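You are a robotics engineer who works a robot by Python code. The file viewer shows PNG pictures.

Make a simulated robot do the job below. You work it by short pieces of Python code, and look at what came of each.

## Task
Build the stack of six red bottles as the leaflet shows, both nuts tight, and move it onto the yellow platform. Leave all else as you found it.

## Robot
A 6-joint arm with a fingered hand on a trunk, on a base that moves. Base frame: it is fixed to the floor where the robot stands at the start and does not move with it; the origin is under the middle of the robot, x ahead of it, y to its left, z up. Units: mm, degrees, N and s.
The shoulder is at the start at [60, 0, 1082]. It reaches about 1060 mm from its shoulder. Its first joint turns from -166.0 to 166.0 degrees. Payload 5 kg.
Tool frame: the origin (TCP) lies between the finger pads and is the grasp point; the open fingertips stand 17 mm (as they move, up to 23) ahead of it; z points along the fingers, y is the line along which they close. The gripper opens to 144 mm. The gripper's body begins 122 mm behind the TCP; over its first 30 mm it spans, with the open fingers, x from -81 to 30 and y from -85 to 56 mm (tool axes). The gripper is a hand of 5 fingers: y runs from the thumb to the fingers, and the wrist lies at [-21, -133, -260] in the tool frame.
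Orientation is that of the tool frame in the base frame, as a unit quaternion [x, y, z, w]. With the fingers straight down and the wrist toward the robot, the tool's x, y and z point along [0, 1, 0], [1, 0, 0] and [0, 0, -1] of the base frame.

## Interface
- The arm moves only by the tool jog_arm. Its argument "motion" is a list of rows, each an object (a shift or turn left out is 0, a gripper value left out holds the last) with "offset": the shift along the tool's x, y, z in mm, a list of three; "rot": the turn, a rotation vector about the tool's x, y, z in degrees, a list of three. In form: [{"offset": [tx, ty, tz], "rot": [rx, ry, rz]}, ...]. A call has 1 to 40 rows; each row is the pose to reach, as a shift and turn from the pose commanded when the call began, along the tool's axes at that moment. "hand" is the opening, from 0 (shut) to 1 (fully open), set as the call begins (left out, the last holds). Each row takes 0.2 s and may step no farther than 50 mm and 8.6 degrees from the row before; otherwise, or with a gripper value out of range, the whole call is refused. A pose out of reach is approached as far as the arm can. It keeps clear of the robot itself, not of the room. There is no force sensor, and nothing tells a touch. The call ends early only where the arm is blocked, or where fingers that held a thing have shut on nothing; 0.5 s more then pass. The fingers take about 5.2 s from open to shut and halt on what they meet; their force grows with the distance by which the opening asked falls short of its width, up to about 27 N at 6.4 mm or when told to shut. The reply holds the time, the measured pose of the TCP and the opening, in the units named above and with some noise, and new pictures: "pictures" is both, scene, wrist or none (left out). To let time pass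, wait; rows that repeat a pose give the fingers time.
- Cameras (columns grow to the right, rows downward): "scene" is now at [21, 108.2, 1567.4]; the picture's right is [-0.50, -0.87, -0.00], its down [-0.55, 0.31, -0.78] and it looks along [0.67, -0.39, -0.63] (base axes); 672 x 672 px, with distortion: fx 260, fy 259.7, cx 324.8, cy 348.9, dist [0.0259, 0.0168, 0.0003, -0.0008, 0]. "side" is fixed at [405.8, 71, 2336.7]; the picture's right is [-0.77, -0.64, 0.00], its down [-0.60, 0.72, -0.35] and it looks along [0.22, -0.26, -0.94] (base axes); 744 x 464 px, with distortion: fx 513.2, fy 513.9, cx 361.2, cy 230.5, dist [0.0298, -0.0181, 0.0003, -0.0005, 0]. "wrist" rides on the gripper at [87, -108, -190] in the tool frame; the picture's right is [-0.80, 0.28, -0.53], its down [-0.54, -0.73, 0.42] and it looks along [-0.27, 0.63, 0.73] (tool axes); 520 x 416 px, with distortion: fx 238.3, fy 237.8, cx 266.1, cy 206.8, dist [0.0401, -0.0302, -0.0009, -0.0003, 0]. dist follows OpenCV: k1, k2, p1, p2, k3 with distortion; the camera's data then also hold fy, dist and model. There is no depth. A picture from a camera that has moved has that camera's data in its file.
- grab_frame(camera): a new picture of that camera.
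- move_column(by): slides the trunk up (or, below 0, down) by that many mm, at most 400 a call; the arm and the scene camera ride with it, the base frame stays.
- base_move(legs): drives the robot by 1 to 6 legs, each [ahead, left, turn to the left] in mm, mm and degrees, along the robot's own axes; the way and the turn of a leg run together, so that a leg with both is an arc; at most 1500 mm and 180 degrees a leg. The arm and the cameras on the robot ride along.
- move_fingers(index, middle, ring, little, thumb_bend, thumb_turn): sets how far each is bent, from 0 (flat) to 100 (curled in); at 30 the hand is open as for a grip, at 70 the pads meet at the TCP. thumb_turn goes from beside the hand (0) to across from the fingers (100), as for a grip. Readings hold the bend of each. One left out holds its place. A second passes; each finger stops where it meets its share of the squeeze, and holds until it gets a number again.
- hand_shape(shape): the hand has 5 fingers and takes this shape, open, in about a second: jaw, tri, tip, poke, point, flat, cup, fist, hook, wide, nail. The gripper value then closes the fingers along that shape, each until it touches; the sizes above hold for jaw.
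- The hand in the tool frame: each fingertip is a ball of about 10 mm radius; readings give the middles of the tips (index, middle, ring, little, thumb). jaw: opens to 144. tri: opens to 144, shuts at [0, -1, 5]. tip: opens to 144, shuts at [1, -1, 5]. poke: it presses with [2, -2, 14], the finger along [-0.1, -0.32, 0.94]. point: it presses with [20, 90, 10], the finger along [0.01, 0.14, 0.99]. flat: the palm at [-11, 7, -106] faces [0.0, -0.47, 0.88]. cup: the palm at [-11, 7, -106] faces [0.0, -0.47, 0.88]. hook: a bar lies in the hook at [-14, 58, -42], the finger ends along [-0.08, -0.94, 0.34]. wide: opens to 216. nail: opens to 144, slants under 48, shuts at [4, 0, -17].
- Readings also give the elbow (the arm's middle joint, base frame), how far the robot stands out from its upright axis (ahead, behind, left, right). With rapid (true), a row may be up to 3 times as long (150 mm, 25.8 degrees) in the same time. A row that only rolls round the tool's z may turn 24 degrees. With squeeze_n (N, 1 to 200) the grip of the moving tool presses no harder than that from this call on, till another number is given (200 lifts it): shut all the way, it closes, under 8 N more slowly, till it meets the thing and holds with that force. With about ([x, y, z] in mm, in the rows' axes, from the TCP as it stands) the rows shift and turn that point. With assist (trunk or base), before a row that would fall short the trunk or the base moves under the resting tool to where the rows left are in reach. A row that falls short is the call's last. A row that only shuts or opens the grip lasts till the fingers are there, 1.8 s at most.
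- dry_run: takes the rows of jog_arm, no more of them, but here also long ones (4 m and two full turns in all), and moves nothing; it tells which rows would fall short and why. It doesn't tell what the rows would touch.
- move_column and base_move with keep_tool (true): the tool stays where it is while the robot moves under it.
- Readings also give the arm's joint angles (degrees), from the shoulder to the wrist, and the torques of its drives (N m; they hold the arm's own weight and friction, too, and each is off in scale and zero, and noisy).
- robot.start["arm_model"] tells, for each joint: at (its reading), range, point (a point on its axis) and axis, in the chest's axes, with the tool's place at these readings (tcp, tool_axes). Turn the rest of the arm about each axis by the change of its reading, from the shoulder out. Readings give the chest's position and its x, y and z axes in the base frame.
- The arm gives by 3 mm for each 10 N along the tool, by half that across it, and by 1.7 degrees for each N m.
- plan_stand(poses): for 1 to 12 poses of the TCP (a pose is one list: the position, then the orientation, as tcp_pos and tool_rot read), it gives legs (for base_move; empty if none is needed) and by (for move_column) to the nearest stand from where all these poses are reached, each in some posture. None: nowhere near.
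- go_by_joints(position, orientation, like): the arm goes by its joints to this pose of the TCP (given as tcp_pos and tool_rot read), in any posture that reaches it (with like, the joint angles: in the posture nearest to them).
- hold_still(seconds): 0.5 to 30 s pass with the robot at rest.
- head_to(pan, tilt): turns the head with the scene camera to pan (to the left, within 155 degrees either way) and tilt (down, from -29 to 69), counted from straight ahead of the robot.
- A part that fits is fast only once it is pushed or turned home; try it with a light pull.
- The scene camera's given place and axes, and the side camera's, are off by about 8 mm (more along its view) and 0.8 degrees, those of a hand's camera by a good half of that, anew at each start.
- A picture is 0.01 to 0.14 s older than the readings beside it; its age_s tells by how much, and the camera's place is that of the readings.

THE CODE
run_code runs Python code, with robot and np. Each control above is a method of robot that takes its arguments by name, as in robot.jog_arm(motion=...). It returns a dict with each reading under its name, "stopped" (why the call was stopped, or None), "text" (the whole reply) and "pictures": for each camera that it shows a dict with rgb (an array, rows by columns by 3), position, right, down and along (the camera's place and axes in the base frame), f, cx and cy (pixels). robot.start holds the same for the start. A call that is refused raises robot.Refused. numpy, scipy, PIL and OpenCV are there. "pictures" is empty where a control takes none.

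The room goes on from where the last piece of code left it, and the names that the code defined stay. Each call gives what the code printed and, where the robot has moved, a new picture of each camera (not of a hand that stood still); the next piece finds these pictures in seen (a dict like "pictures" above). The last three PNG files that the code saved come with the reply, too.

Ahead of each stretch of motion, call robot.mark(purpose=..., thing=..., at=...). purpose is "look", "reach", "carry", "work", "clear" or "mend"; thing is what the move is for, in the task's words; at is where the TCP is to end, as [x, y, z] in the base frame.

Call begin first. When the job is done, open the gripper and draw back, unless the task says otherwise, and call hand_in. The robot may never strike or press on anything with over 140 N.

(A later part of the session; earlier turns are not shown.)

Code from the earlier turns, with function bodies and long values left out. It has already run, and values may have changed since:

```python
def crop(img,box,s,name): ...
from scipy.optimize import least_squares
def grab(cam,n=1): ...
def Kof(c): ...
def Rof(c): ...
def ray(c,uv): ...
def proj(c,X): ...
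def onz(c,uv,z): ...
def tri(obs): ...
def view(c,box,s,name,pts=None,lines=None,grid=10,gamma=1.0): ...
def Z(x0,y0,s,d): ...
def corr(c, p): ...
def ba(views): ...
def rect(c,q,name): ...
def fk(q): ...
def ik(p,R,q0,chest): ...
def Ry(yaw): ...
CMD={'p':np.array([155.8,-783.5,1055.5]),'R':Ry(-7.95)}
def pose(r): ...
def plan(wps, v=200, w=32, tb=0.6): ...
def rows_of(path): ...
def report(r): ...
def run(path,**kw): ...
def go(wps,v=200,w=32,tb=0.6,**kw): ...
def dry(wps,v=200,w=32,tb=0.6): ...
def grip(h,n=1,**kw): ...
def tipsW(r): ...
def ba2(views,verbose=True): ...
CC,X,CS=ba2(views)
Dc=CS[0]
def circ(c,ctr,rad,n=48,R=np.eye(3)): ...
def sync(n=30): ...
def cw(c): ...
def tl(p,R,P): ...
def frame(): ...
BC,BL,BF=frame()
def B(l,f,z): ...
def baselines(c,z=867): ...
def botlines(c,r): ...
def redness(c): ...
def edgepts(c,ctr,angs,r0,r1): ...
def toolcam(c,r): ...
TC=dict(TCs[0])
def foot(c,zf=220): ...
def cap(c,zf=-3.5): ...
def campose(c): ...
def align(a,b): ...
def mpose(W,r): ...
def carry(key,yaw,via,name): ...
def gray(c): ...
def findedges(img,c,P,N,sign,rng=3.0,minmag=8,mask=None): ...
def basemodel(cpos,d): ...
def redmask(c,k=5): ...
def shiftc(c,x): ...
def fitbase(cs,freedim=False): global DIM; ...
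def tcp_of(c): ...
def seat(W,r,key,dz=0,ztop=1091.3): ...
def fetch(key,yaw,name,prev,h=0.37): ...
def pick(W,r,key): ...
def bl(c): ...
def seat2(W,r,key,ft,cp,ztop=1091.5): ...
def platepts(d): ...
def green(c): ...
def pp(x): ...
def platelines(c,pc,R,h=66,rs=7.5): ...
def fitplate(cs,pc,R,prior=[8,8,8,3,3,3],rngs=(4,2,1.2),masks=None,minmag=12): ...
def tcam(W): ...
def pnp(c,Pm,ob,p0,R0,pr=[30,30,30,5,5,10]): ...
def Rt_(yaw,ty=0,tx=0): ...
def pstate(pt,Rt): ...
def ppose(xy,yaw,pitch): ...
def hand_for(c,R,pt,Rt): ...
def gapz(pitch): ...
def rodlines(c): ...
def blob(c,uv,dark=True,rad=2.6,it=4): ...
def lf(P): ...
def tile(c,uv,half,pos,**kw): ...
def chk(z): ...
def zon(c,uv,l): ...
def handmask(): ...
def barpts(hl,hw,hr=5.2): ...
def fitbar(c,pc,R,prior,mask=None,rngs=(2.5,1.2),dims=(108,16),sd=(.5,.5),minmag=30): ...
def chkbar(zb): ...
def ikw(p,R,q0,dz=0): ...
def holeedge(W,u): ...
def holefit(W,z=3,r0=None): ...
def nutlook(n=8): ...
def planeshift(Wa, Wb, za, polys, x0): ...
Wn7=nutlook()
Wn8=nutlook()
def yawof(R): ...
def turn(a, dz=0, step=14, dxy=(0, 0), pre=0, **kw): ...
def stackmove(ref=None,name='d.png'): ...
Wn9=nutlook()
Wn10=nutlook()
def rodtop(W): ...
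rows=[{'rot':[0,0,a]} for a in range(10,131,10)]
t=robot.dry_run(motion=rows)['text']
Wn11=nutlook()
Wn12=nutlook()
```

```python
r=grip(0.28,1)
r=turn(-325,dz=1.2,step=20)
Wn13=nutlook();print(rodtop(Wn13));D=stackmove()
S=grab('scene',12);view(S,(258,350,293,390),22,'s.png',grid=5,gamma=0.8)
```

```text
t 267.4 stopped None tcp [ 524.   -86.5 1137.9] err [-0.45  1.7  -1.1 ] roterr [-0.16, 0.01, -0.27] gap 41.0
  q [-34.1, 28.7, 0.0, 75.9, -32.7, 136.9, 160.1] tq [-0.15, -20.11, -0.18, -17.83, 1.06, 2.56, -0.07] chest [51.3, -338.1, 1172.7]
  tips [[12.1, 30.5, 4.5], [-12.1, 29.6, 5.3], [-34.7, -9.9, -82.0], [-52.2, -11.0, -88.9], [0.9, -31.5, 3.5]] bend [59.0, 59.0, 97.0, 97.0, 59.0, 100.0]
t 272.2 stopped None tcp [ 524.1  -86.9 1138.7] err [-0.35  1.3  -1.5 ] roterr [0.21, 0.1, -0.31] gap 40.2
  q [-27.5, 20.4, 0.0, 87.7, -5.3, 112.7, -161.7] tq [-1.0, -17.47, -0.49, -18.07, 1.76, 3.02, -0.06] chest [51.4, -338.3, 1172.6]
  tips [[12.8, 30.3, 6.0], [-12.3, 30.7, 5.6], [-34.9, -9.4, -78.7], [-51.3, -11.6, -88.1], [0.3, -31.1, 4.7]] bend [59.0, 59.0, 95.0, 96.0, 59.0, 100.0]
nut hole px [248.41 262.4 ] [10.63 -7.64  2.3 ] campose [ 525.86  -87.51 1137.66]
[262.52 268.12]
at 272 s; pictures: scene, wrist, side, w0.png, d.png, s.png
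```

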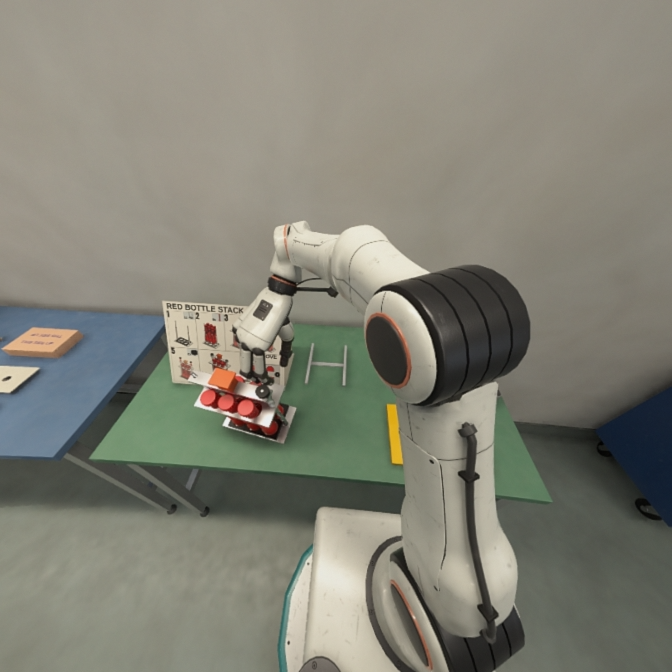

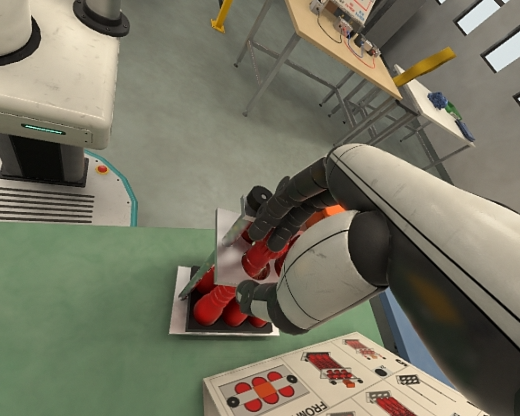

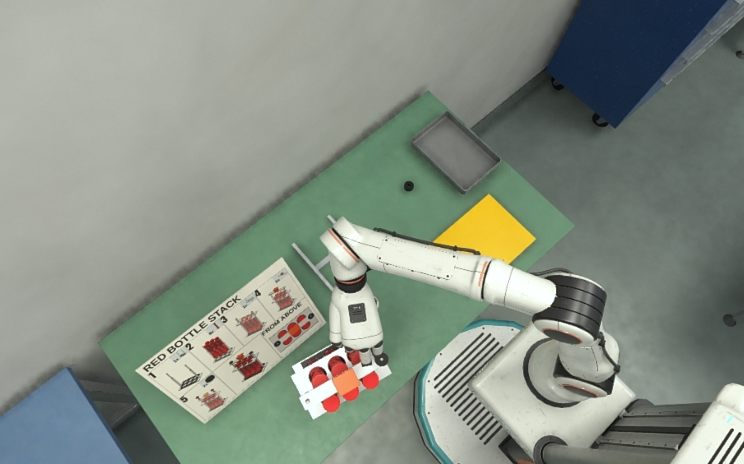

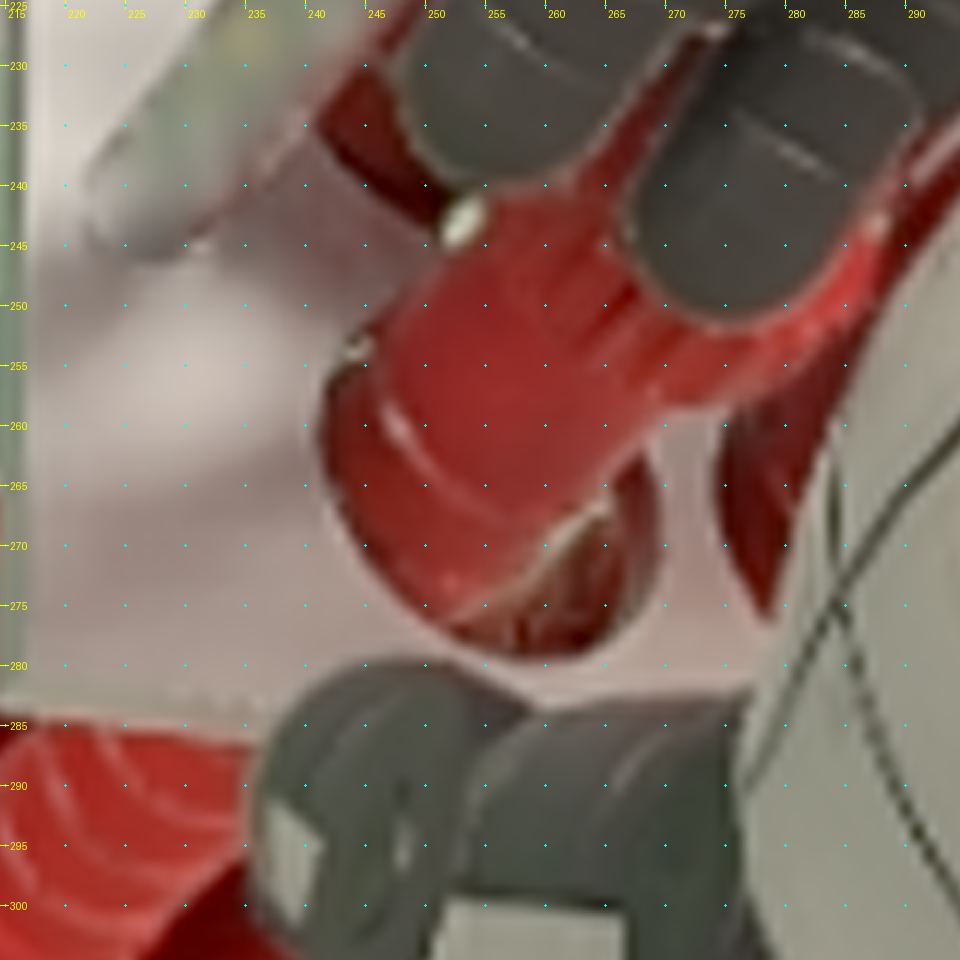

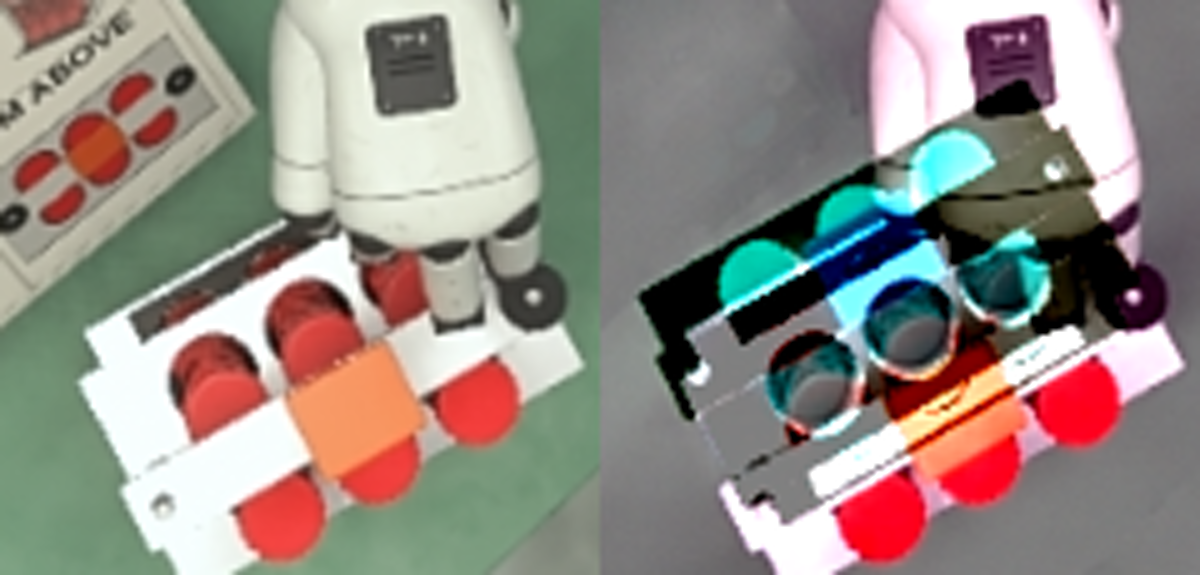

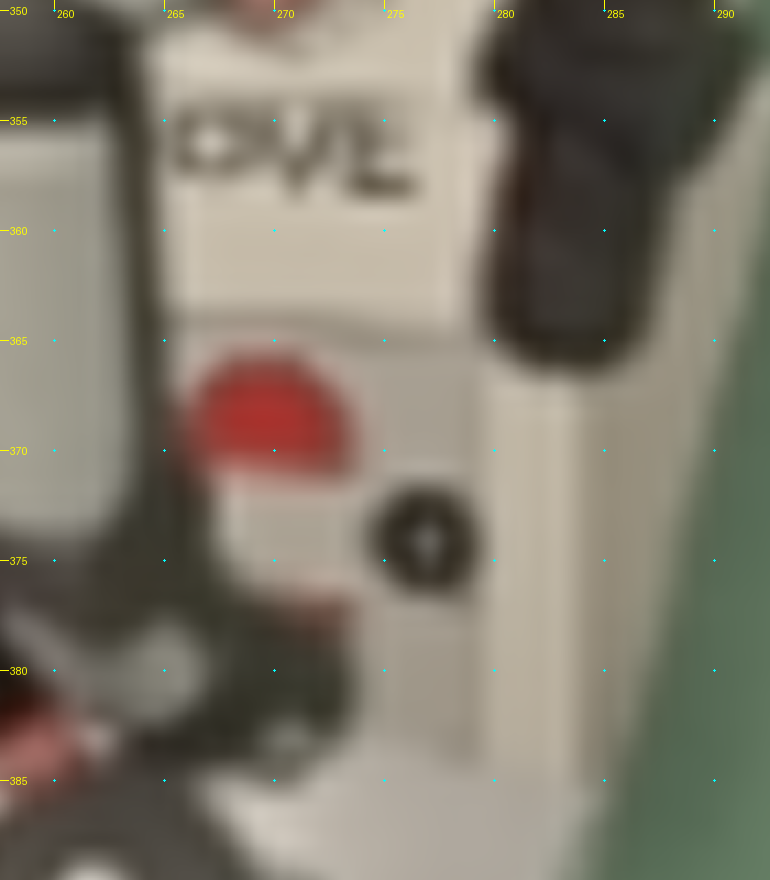

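```python
W=grab('wrist',8);S=grab('scene',10);D=grab('side',8);Wt,St,Dt=W,S,D
view(W,(155,160,355,350),5,'w.png',grid=10,gamma=0.8)
view(S,(180,320,310,455),8,'s.png',grid=10,gamma=0.8)
view(D,(280,315,400,425),8,'d.png',grid=10)
```

```text
at 272 s; pictures: w.png, s.png, d.png
```

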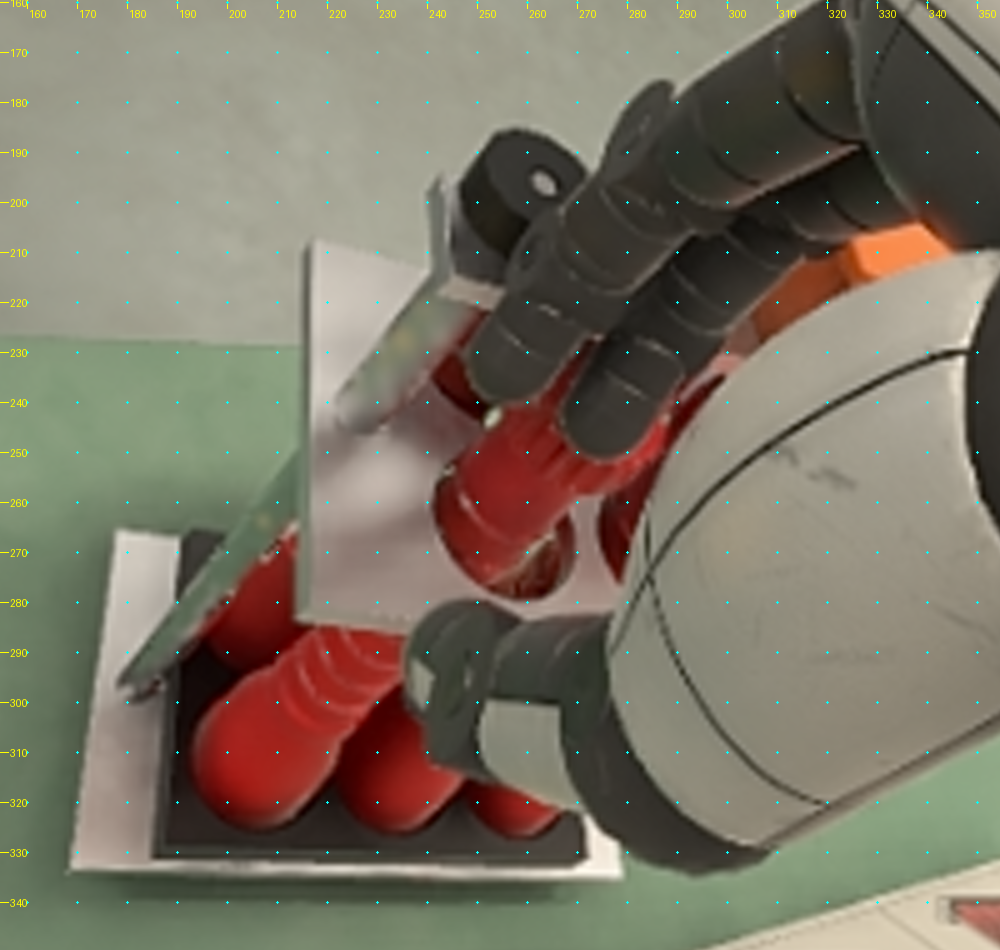

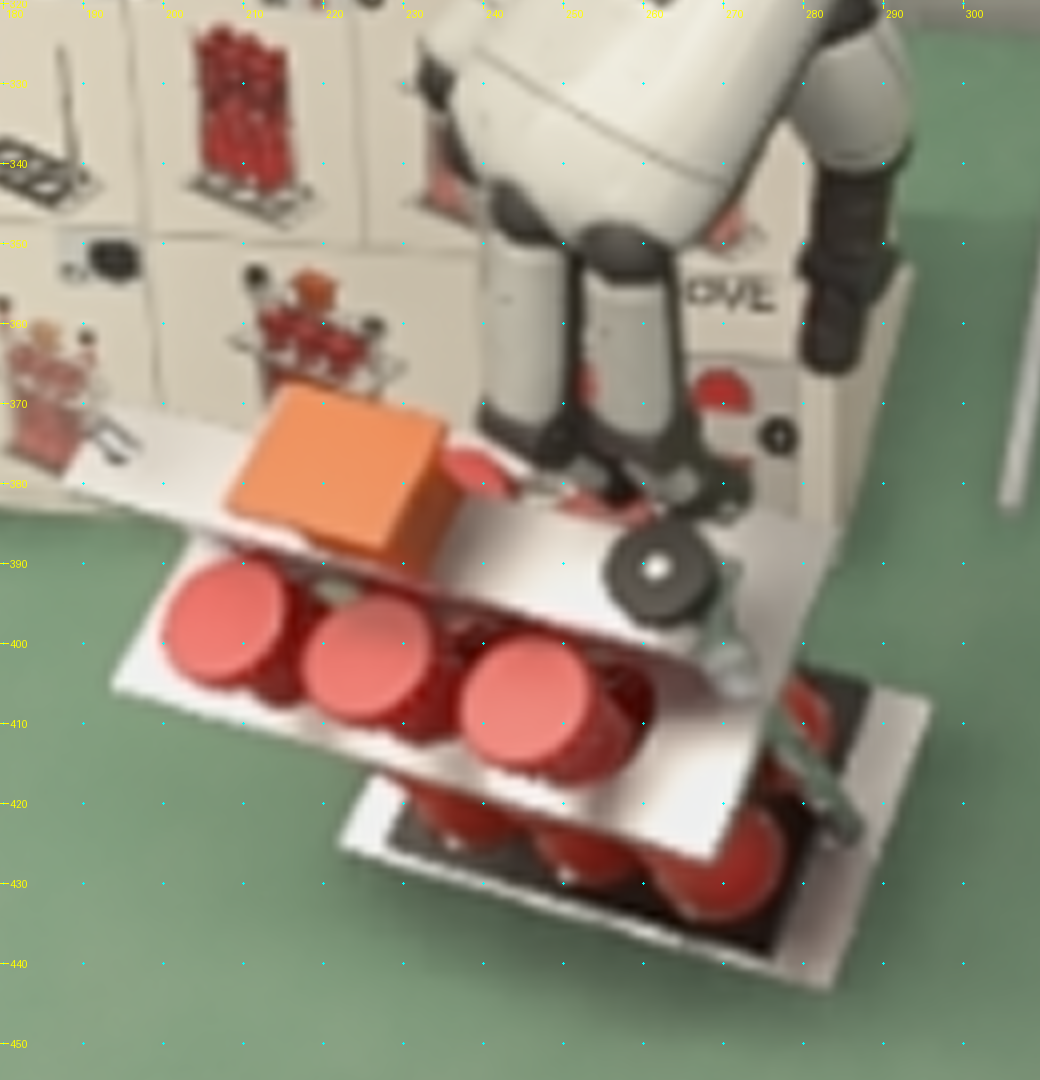

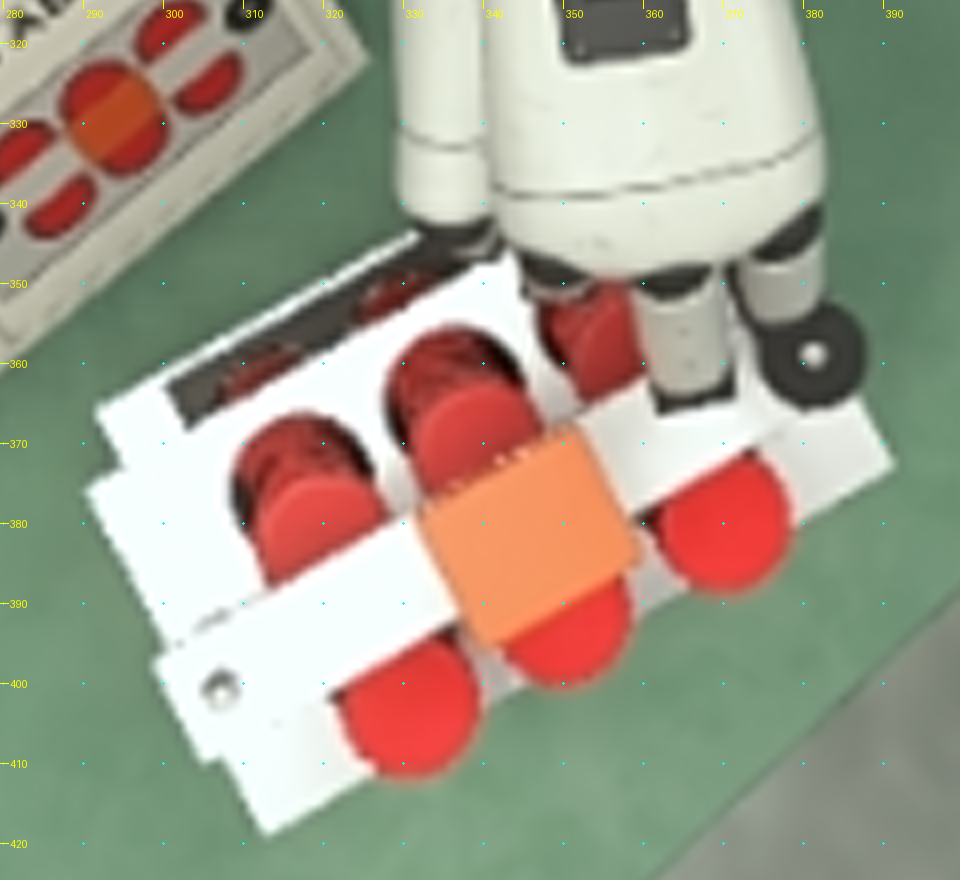

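```python
Sc=corr(St,CC['scene']);c=cw(Wt)
def T3(obs):
    x=least_squares(lambda P:np.concatenate([proj(cc,P)-np.array(u) for cc,u in obs]),[500,0,1000.]);return x.x,np.round(x.fun,1).tolist()
nt,e=T3([(Dc,(381.3,358.8)),(Sc,(261.6,390.5)),(c,(263.2,196))]);print('nut top',nt,lf(nt),e)
pw,Rw=campose(Wt);print('in tool',Rw.T@(nt-pw))
h2,e=T3([(Dc,(307.2,400.7)),(Sc,(194.5,375.5))]);print('L hole',h2,lf(h2),e)
for nm,cc,u in (('NR',Sc,(283.4,442.3)),('NL',Sc,(221.8,424.8)),('NRw',c,(178,265.3))): P=onz(cc,u,856.8);print(nm,P,lf(P))
P,e=T3([(Sc,(296,407.3)),(c,(169,333))]);print('FR',P,lf(P),e)
```

```text
nut top [ 457.81  -62.49 1141.37] [-94.44 -70.3 ] [0.0, -0.1, 0.8, 0.6, 0.5, 0.1]
in tool [24.86 68.12 -3.69]
L hole [ 525.23  114.03 1127.61] [ 94.47 -66.08] [0.0, -0.0, -0.0, 0.0]
NR [463.65 -78.05 856.8 ] [-107.14  -59.56]
NL [535.32 125.29 856.8 ] [108.46 -60.35]
NRw [462.72 -81.83 856.8 ] [-111.01  -59.17]
FR [ 571.92 -119.05  877.3 ] [-109.4    56.18] [0.8, 0.2, 0.4, 0.0]
at 272 s; pictures: none, as the robot has not moved
```

```python
bf=np.r_[BF[:2],0];bl=np.r_[BL[:2],0]
PR=CMD['p'].copy()
p=PR+74*bf-2*bl+[0,0,-0.5]
robot.mark(purpose='mend',thing='tilted stack',at=[float(x) for x in p])
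r=go([(PR+45*bf-2*bl+[0,0,-1.0],None,30),(p,None,20)],tb=0.5)
W=grab('wrist',6);S=grab('scene',8)
view(W,(135,160,355,360),4.5,'w.png',grid=0,gamma=0.8)
view(S,(180,320,310,455),7,'s.png',grid=0,gamma=0.8);D=stackmove()
```

```text
t 276.1 stopped None tcp [ 592.2 -114.8 1137.4] err [-1.28  0.14 -2.3 ] roterr [-0.2, 0.16, -0.2] gap 41.0
  q [-23.2, 30.2, 0.0, 73.5, -11.7, 121.5, -167.7] tq [-0.13, -21.16, -0.25, -18.63, 1.8, 2.64, -0.02] chest [51.5, -338.4, 1172.7]
  tips [[13.0, 30.8, 6.0], [-12.3, 30.7, 5.6], [-34.9, -9.4, -78.7], [-51.3, -11.6, -88.1], [0.3, -31.1, 4.7]] bend [58.0, 59.0, 95.0, 96.0, 59.0, 100.0]
at 276 s; pictures: scene, wrist, side, w.png, s.png, d.png
```

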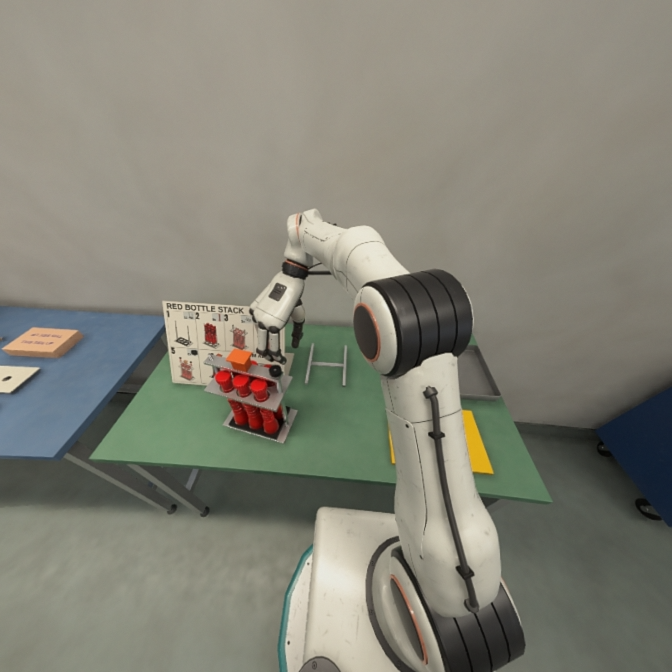

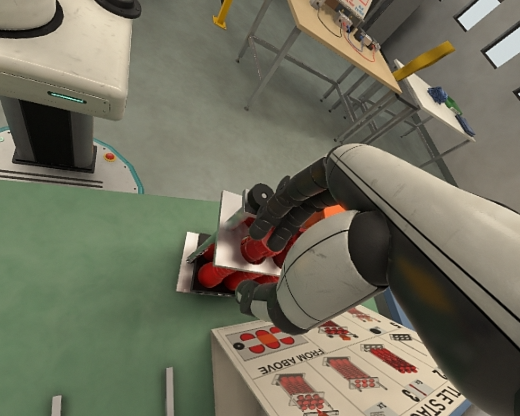

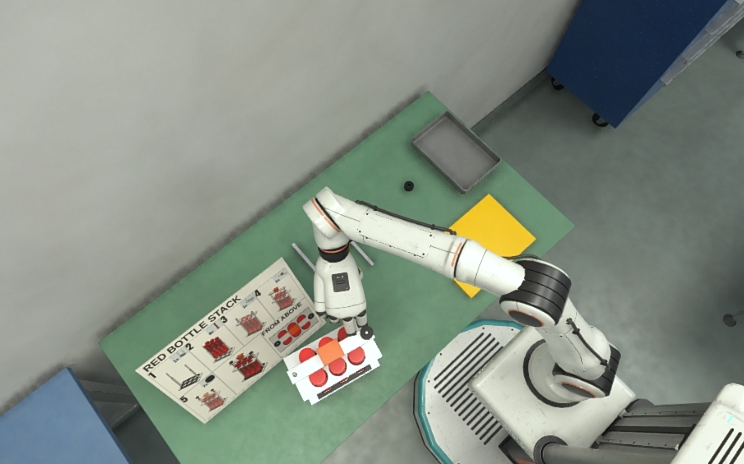

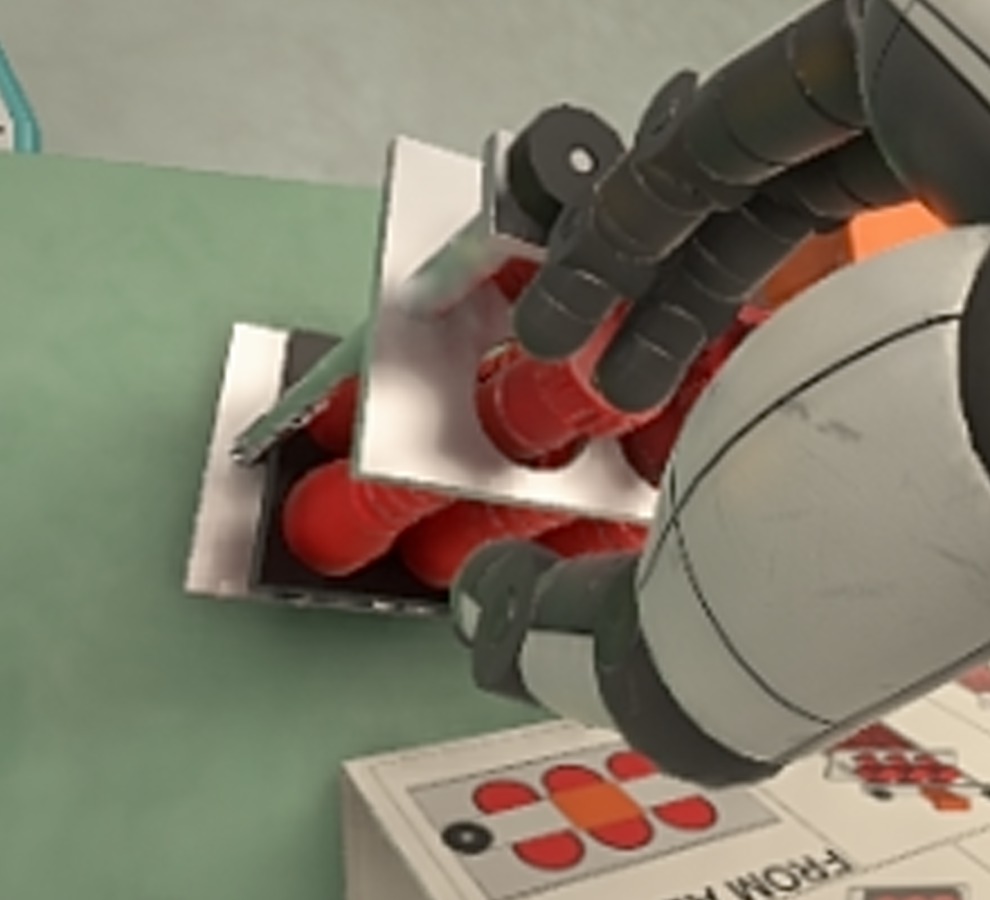

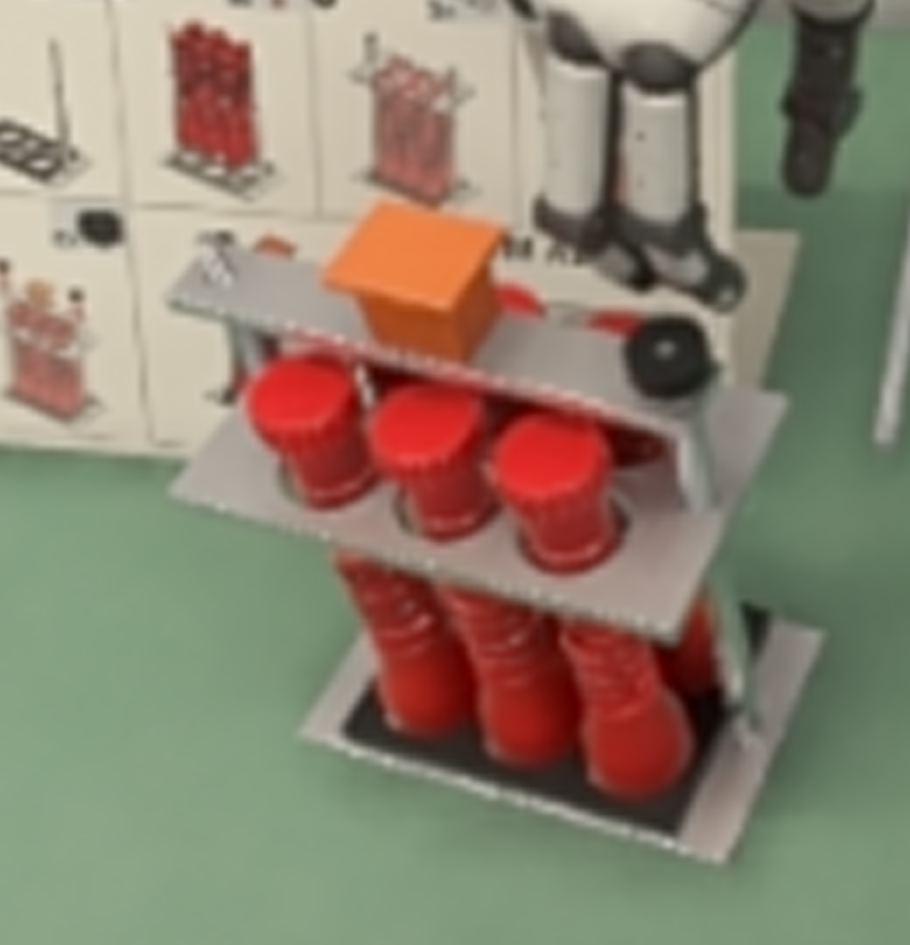

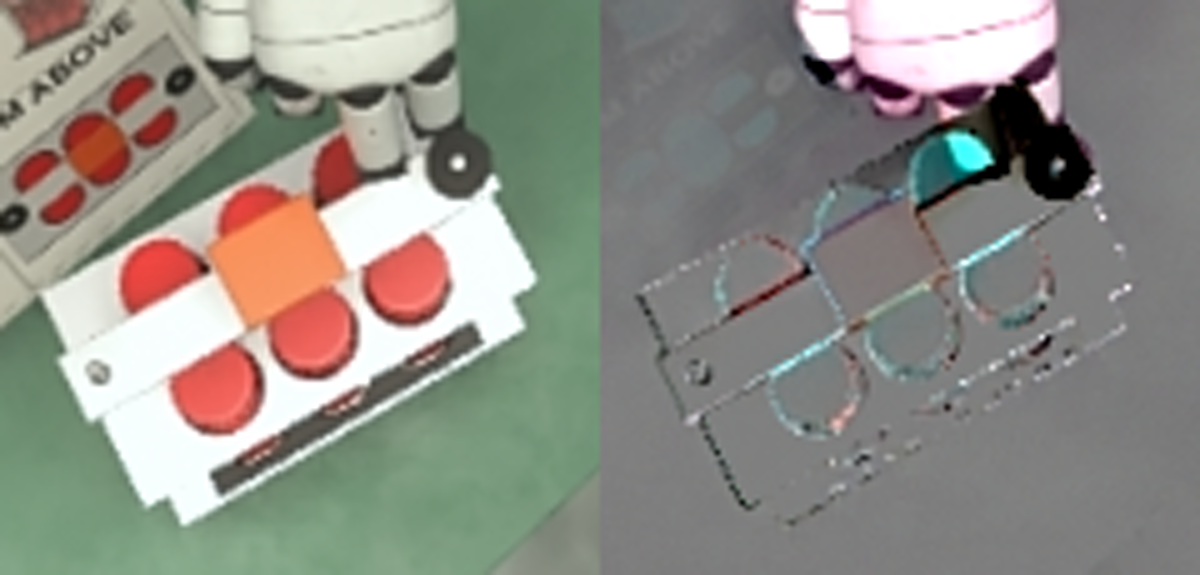

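```python
W=grab('wrist',12);Wu=W;S=grab('scene',12);Su=S;Du=grab('side',8);c=cw(W);Sc=corr(S,CC['scene'])
u1=blob(W,(263.6,195),False,3.5);u2=blob(S,(274.8,369.5),False,1.8);u3=blob(Du,(366.3,332),False,2.2)
ntR,e=T3([(c,u1),(Sc,u2),(Dc,u3)]);print(u1,u2,u3,ntR,lf(ntR),e)
def onx(u,x): d=ray(TC,u);return TC['position']+d*(x-TC['position'][0])/d[0]
for u in ((284,183.5),(260,212),(256,230)): print([np.round(onx(u,x),1).tolist() for x in (13,20,25,30)])
view(W,(230,170,310,250),12,'w.png',grid=5,gamma=0.6,lines=[circ(c,ntR-[0,0,dz],15) for dz in (1,15)]+[[proj(c,ntR+[0,0,-18]+l*bl+f*bf) for l,f in ((-14,-16),(-14,16),(20,16))]])
view(S,(220,320,310,400),11,'s.png',grid=5,gamma=0.7)
view(Du,(310,295,385,375),12,'d.png',grid=5)
```

```text
[263.67 195.3 ] [274.61 369.3 ] [366.23 332.21] [ 522.98  -86.32 1137.7 ] [-95.   -0.9] [0.4, 0.1, 0.5, 0.6, 0.2, -0.2]
[[13.0, 89.2, -17.8], [20.0, 70.4, -34.9], [25.0, 56.9, -47.0], [30.0, 43.5, -59.2]]
[[13.0, 66.7, 21.9], [20.0, 50.0, 1.0], [25.0, 38.1, -13.9], [30.0, 26.2, -28.8]]
[[13.0, 33.9, 10.6], [20.0, 20.4, -9.2], [25.0, 10.7, -23.3], [30.0, 1.1, -37.4]]
at 276 s; pictures: w.png, s.png, d.png
```

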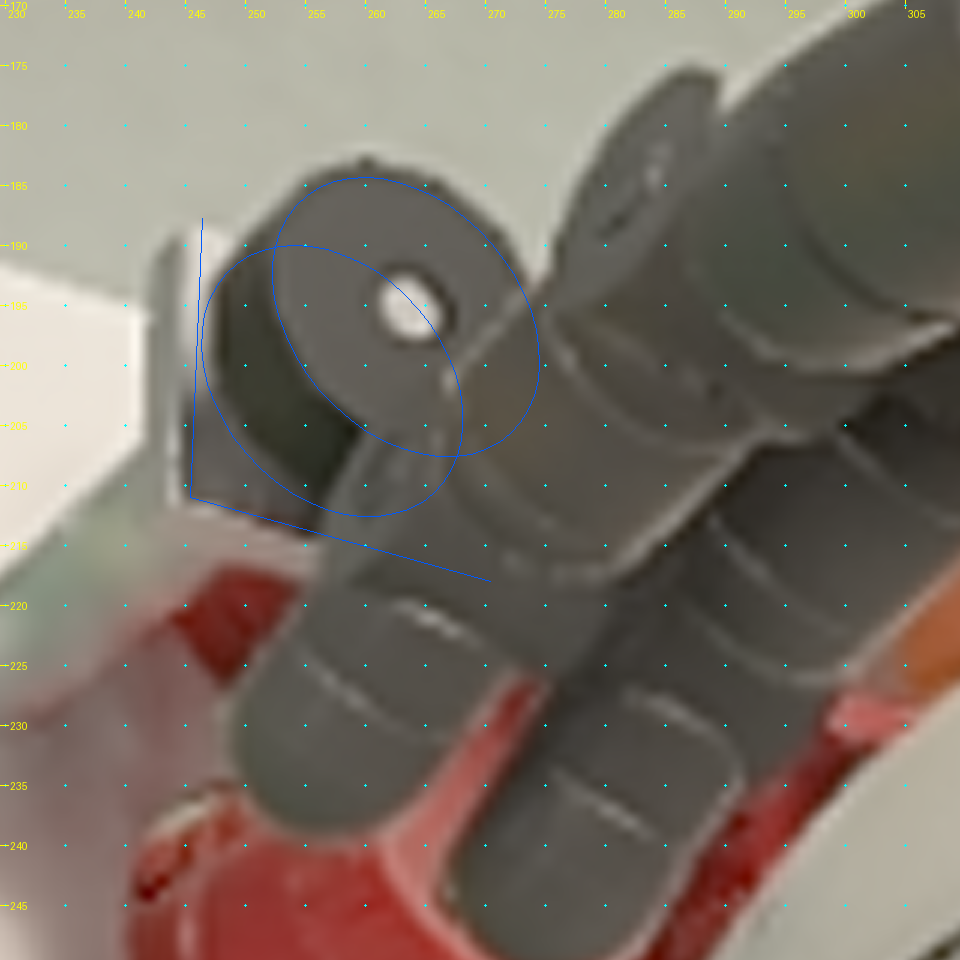

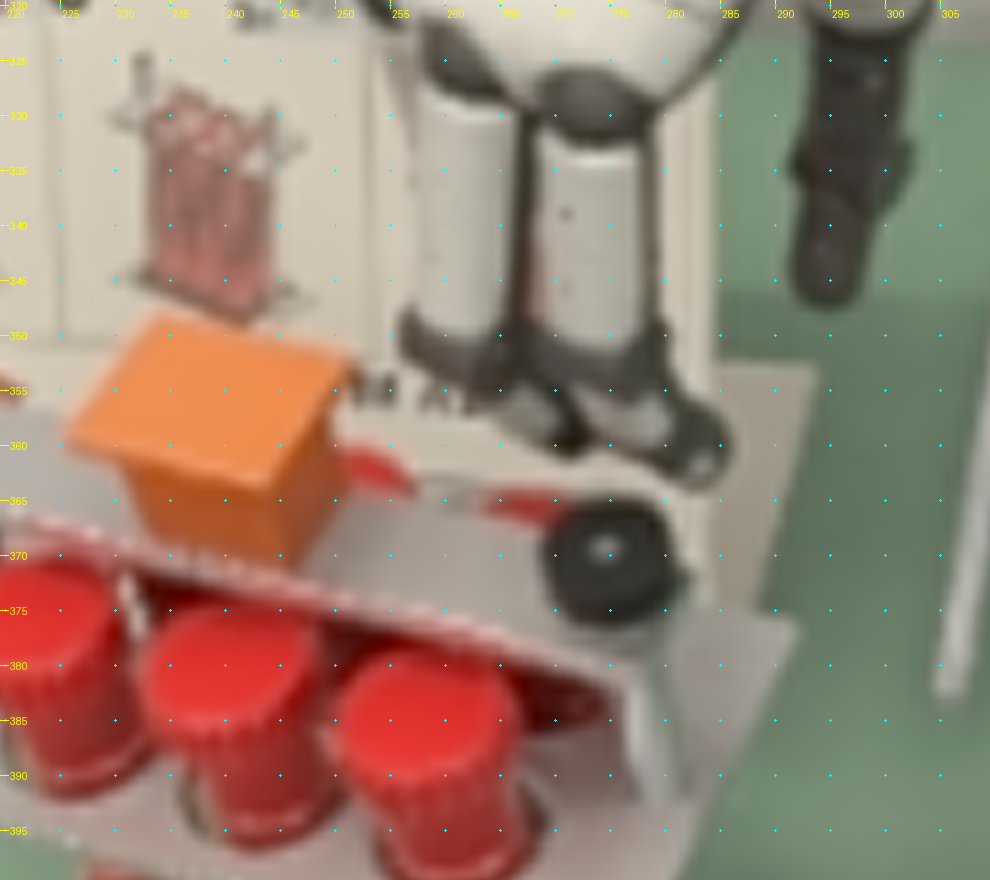

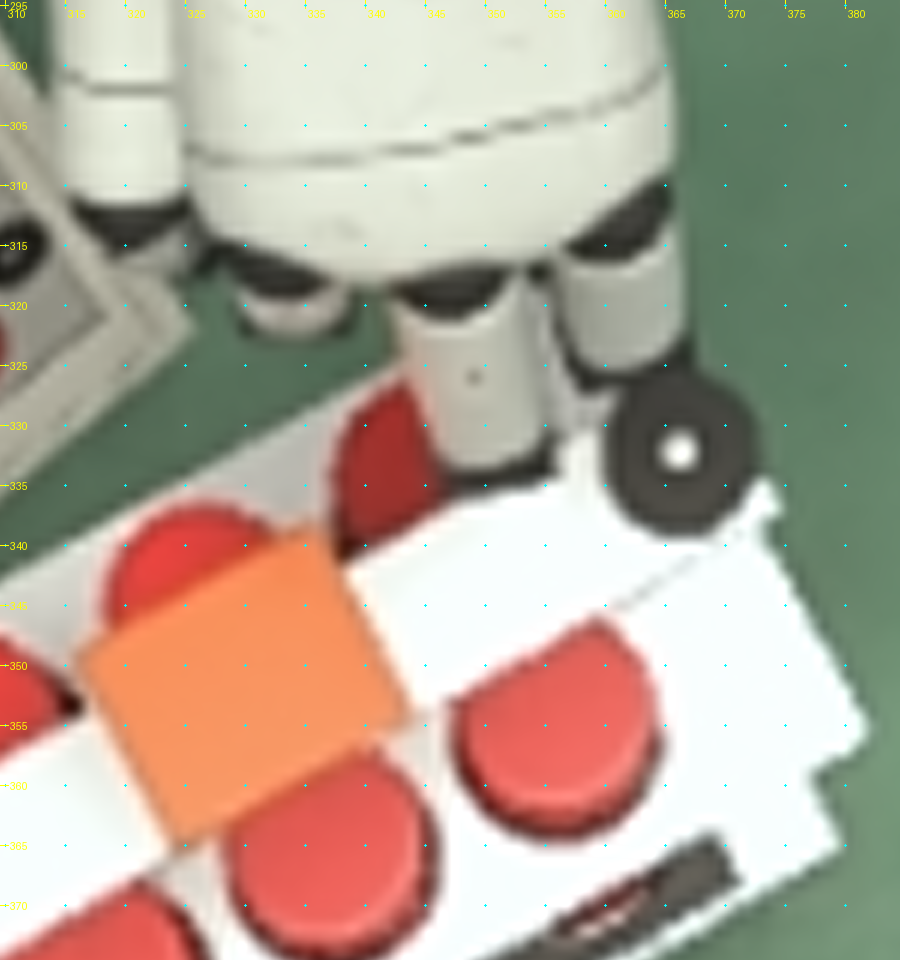

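```python
pw,Rw=campose(Wu);tl=lambda P:np.round(Rw.T@(P-pw),1)
print('middle PIP outer',[tl(onz(Dc,(350.5,335.3),z)).tolist() for z in (1175,1185)],'index',tl(onz(Dc,(362.5,327),1180)))
P,e=T3([(Sc,(302.3,333.5)),(c,(248.5,294.5))]);print('thumb IP side disc',tl(P),e)
hc=[T3([(Sc,a),(Dc,b)]) for a,b in (((251.8,352.3),(335,338.2)),((243.8,363.8),(343.7,354.2)),((225.5,359.3),(324.4,365.3)),((234,348),(315.8,349.2)))]
for P,e in hc: print('handle corner',lf(P),round(P[2],1),e)
view(Wu,(225,260,325,350),10,'w.png',grid=5,gamma=0.6,lines=[[proj(TC,[0,y,z]) for y in range(-90,-20,5)] for z in (-25,)],pts=[proj(TC,[0,y,-25]) for y in (-50,-60,-68)])
view(Su,(275,290,325,355),14,'s.png',grid=5,gamma=0.7,pts=[proj(Sc,pw+Rw@[0,y,-25]) for y in (-50,-60,-68)]+[proj(Sc,pw+Rw@[0.3,-31.1,4.7])])
```

```text
middle PIP outer [[-14.2, 80.7, -36.9], [-14.2, 82.3, -46.9]] index [ 15.2  67.4 -41.8]
thumb IP side disc [ 13.5 -46.  -29.9] [0.0, 0.0, 0.0, 0.0]
handle corner [-24.43  19.52] 1159.8 [-0.2, 0.1, 0.0, -0.2]
handle corner [-24.48 -21.37] 1160.7 [-0.2, 0.1, 0.0, -0.2]
handle corner [ 24.66 -21.6 ] 1162.1 [-0.1, 0.0, 0.0, -0.1]
handle corner [24.94 18.96] 1162.0 [-0.1, 0.1, 0.0, -0.1]
at 276 s; pictures: w.png, s.png
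```

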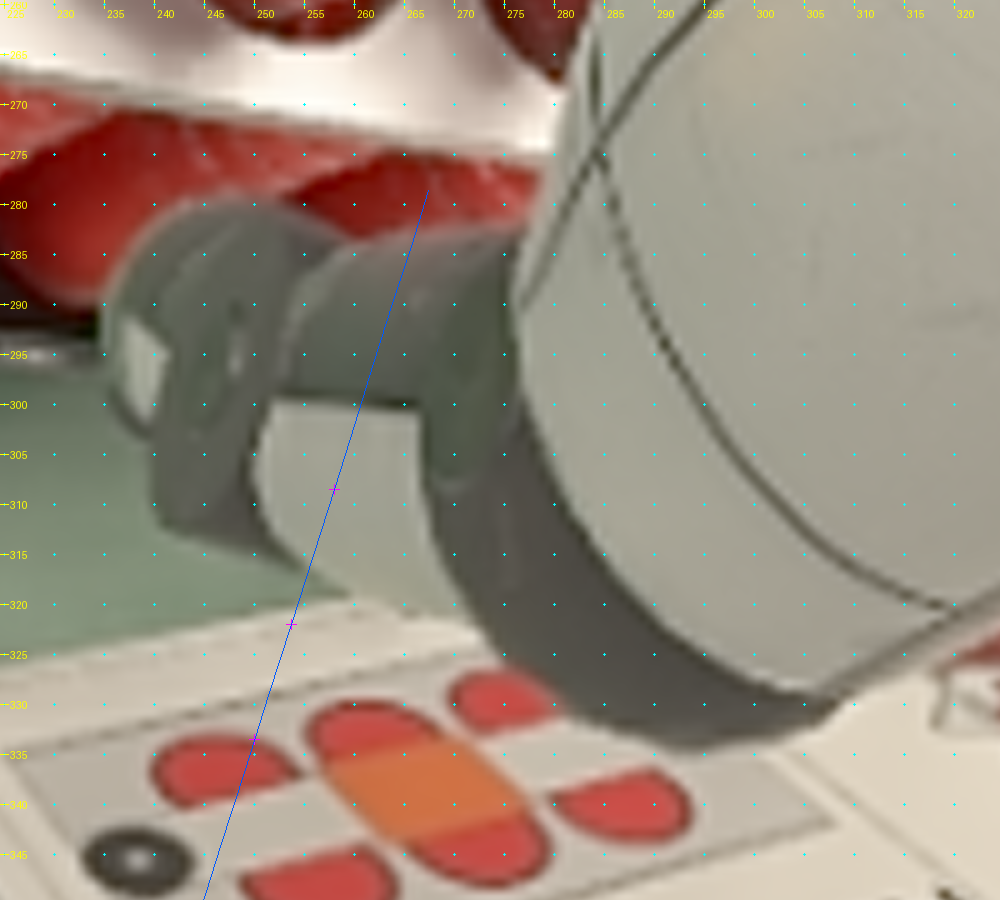

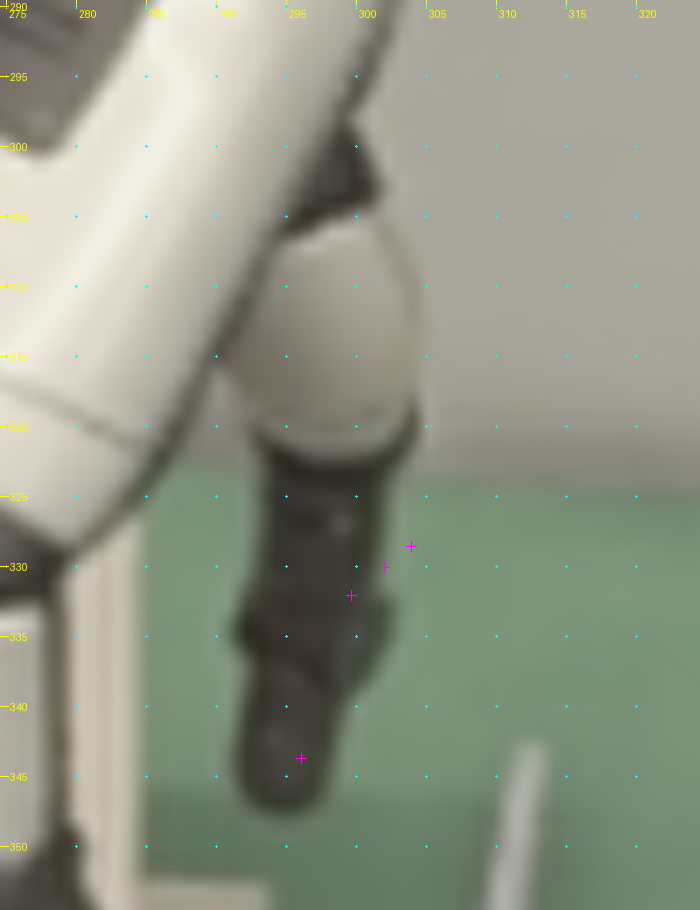

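```python
PR=PR+[-0.7,-0.4,0];PR[2]=1141
robot.mark(purpose='mend',thing='first nut',at=[float(x) for x in PR])
p=CMD['p']
wps=[(p+[2,0,28],Ry(125)),(PR+[0,0,28],Ry(50)),(PR+[0,0,20],Ry(45),60),(PR,None,60)]
pa=dry(wps,v=100,w=41,tb=0.4)
r=run(pa)
def nutlook(n=8):
    W=grab('wrist',n);u=rodtop(W);print('rod px',u,onz(TC,u,2.3),'campose',campose(W)[0])
    view(W,(225,228,295,298),13,'w0.png',grid=5,gamma=0.6);return W
Wm1=nutlook();D=stackmove({'rgb':Du['rgb']})
```

```text
16 every row is in reach
fingertips at the last pose, as now bent (base frame): [[536.0, -57.0, 1133.0], [553.0, -74.0, 1134.0], [541.0, -119.0, 1218.0], [551.0, -133.0, 1227.0], [501.0, -110.0, 1135.0]]
t 279.6 stopped None tcp [ 522.6  -88.2 1138.6] err [-1.15  0.4  -2.4 ] roterr [-0.06, 0.15, -0.03] gap 40.8
  q [-32.1, -10.4, 0.0, 123.8, 12.9, 39.1, -46.5] tq [-0.23, -10.63, -0.4, -23.5, 0.81, -1.84, -0.09] chest [50.3, -340.0, 1172.6]
  tips [[13.0, 29.9, 6.4], [-12.3, 30.7, 5.6], [-34.9, -9.4, -78.7], [-51.3, -11.6, -88.1], [0.3, -31.1, 4.7]] bend [59.0, 59.0, 95.0, 96.0, 59.0, 100.0]
rod px [261.51 259.88] [-1.3   1.95  2.3 ] campose [ 521.55  -89.06 1139.05]
at 280 s; pictures: scene, wrist, side, w0.png, d.png
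```

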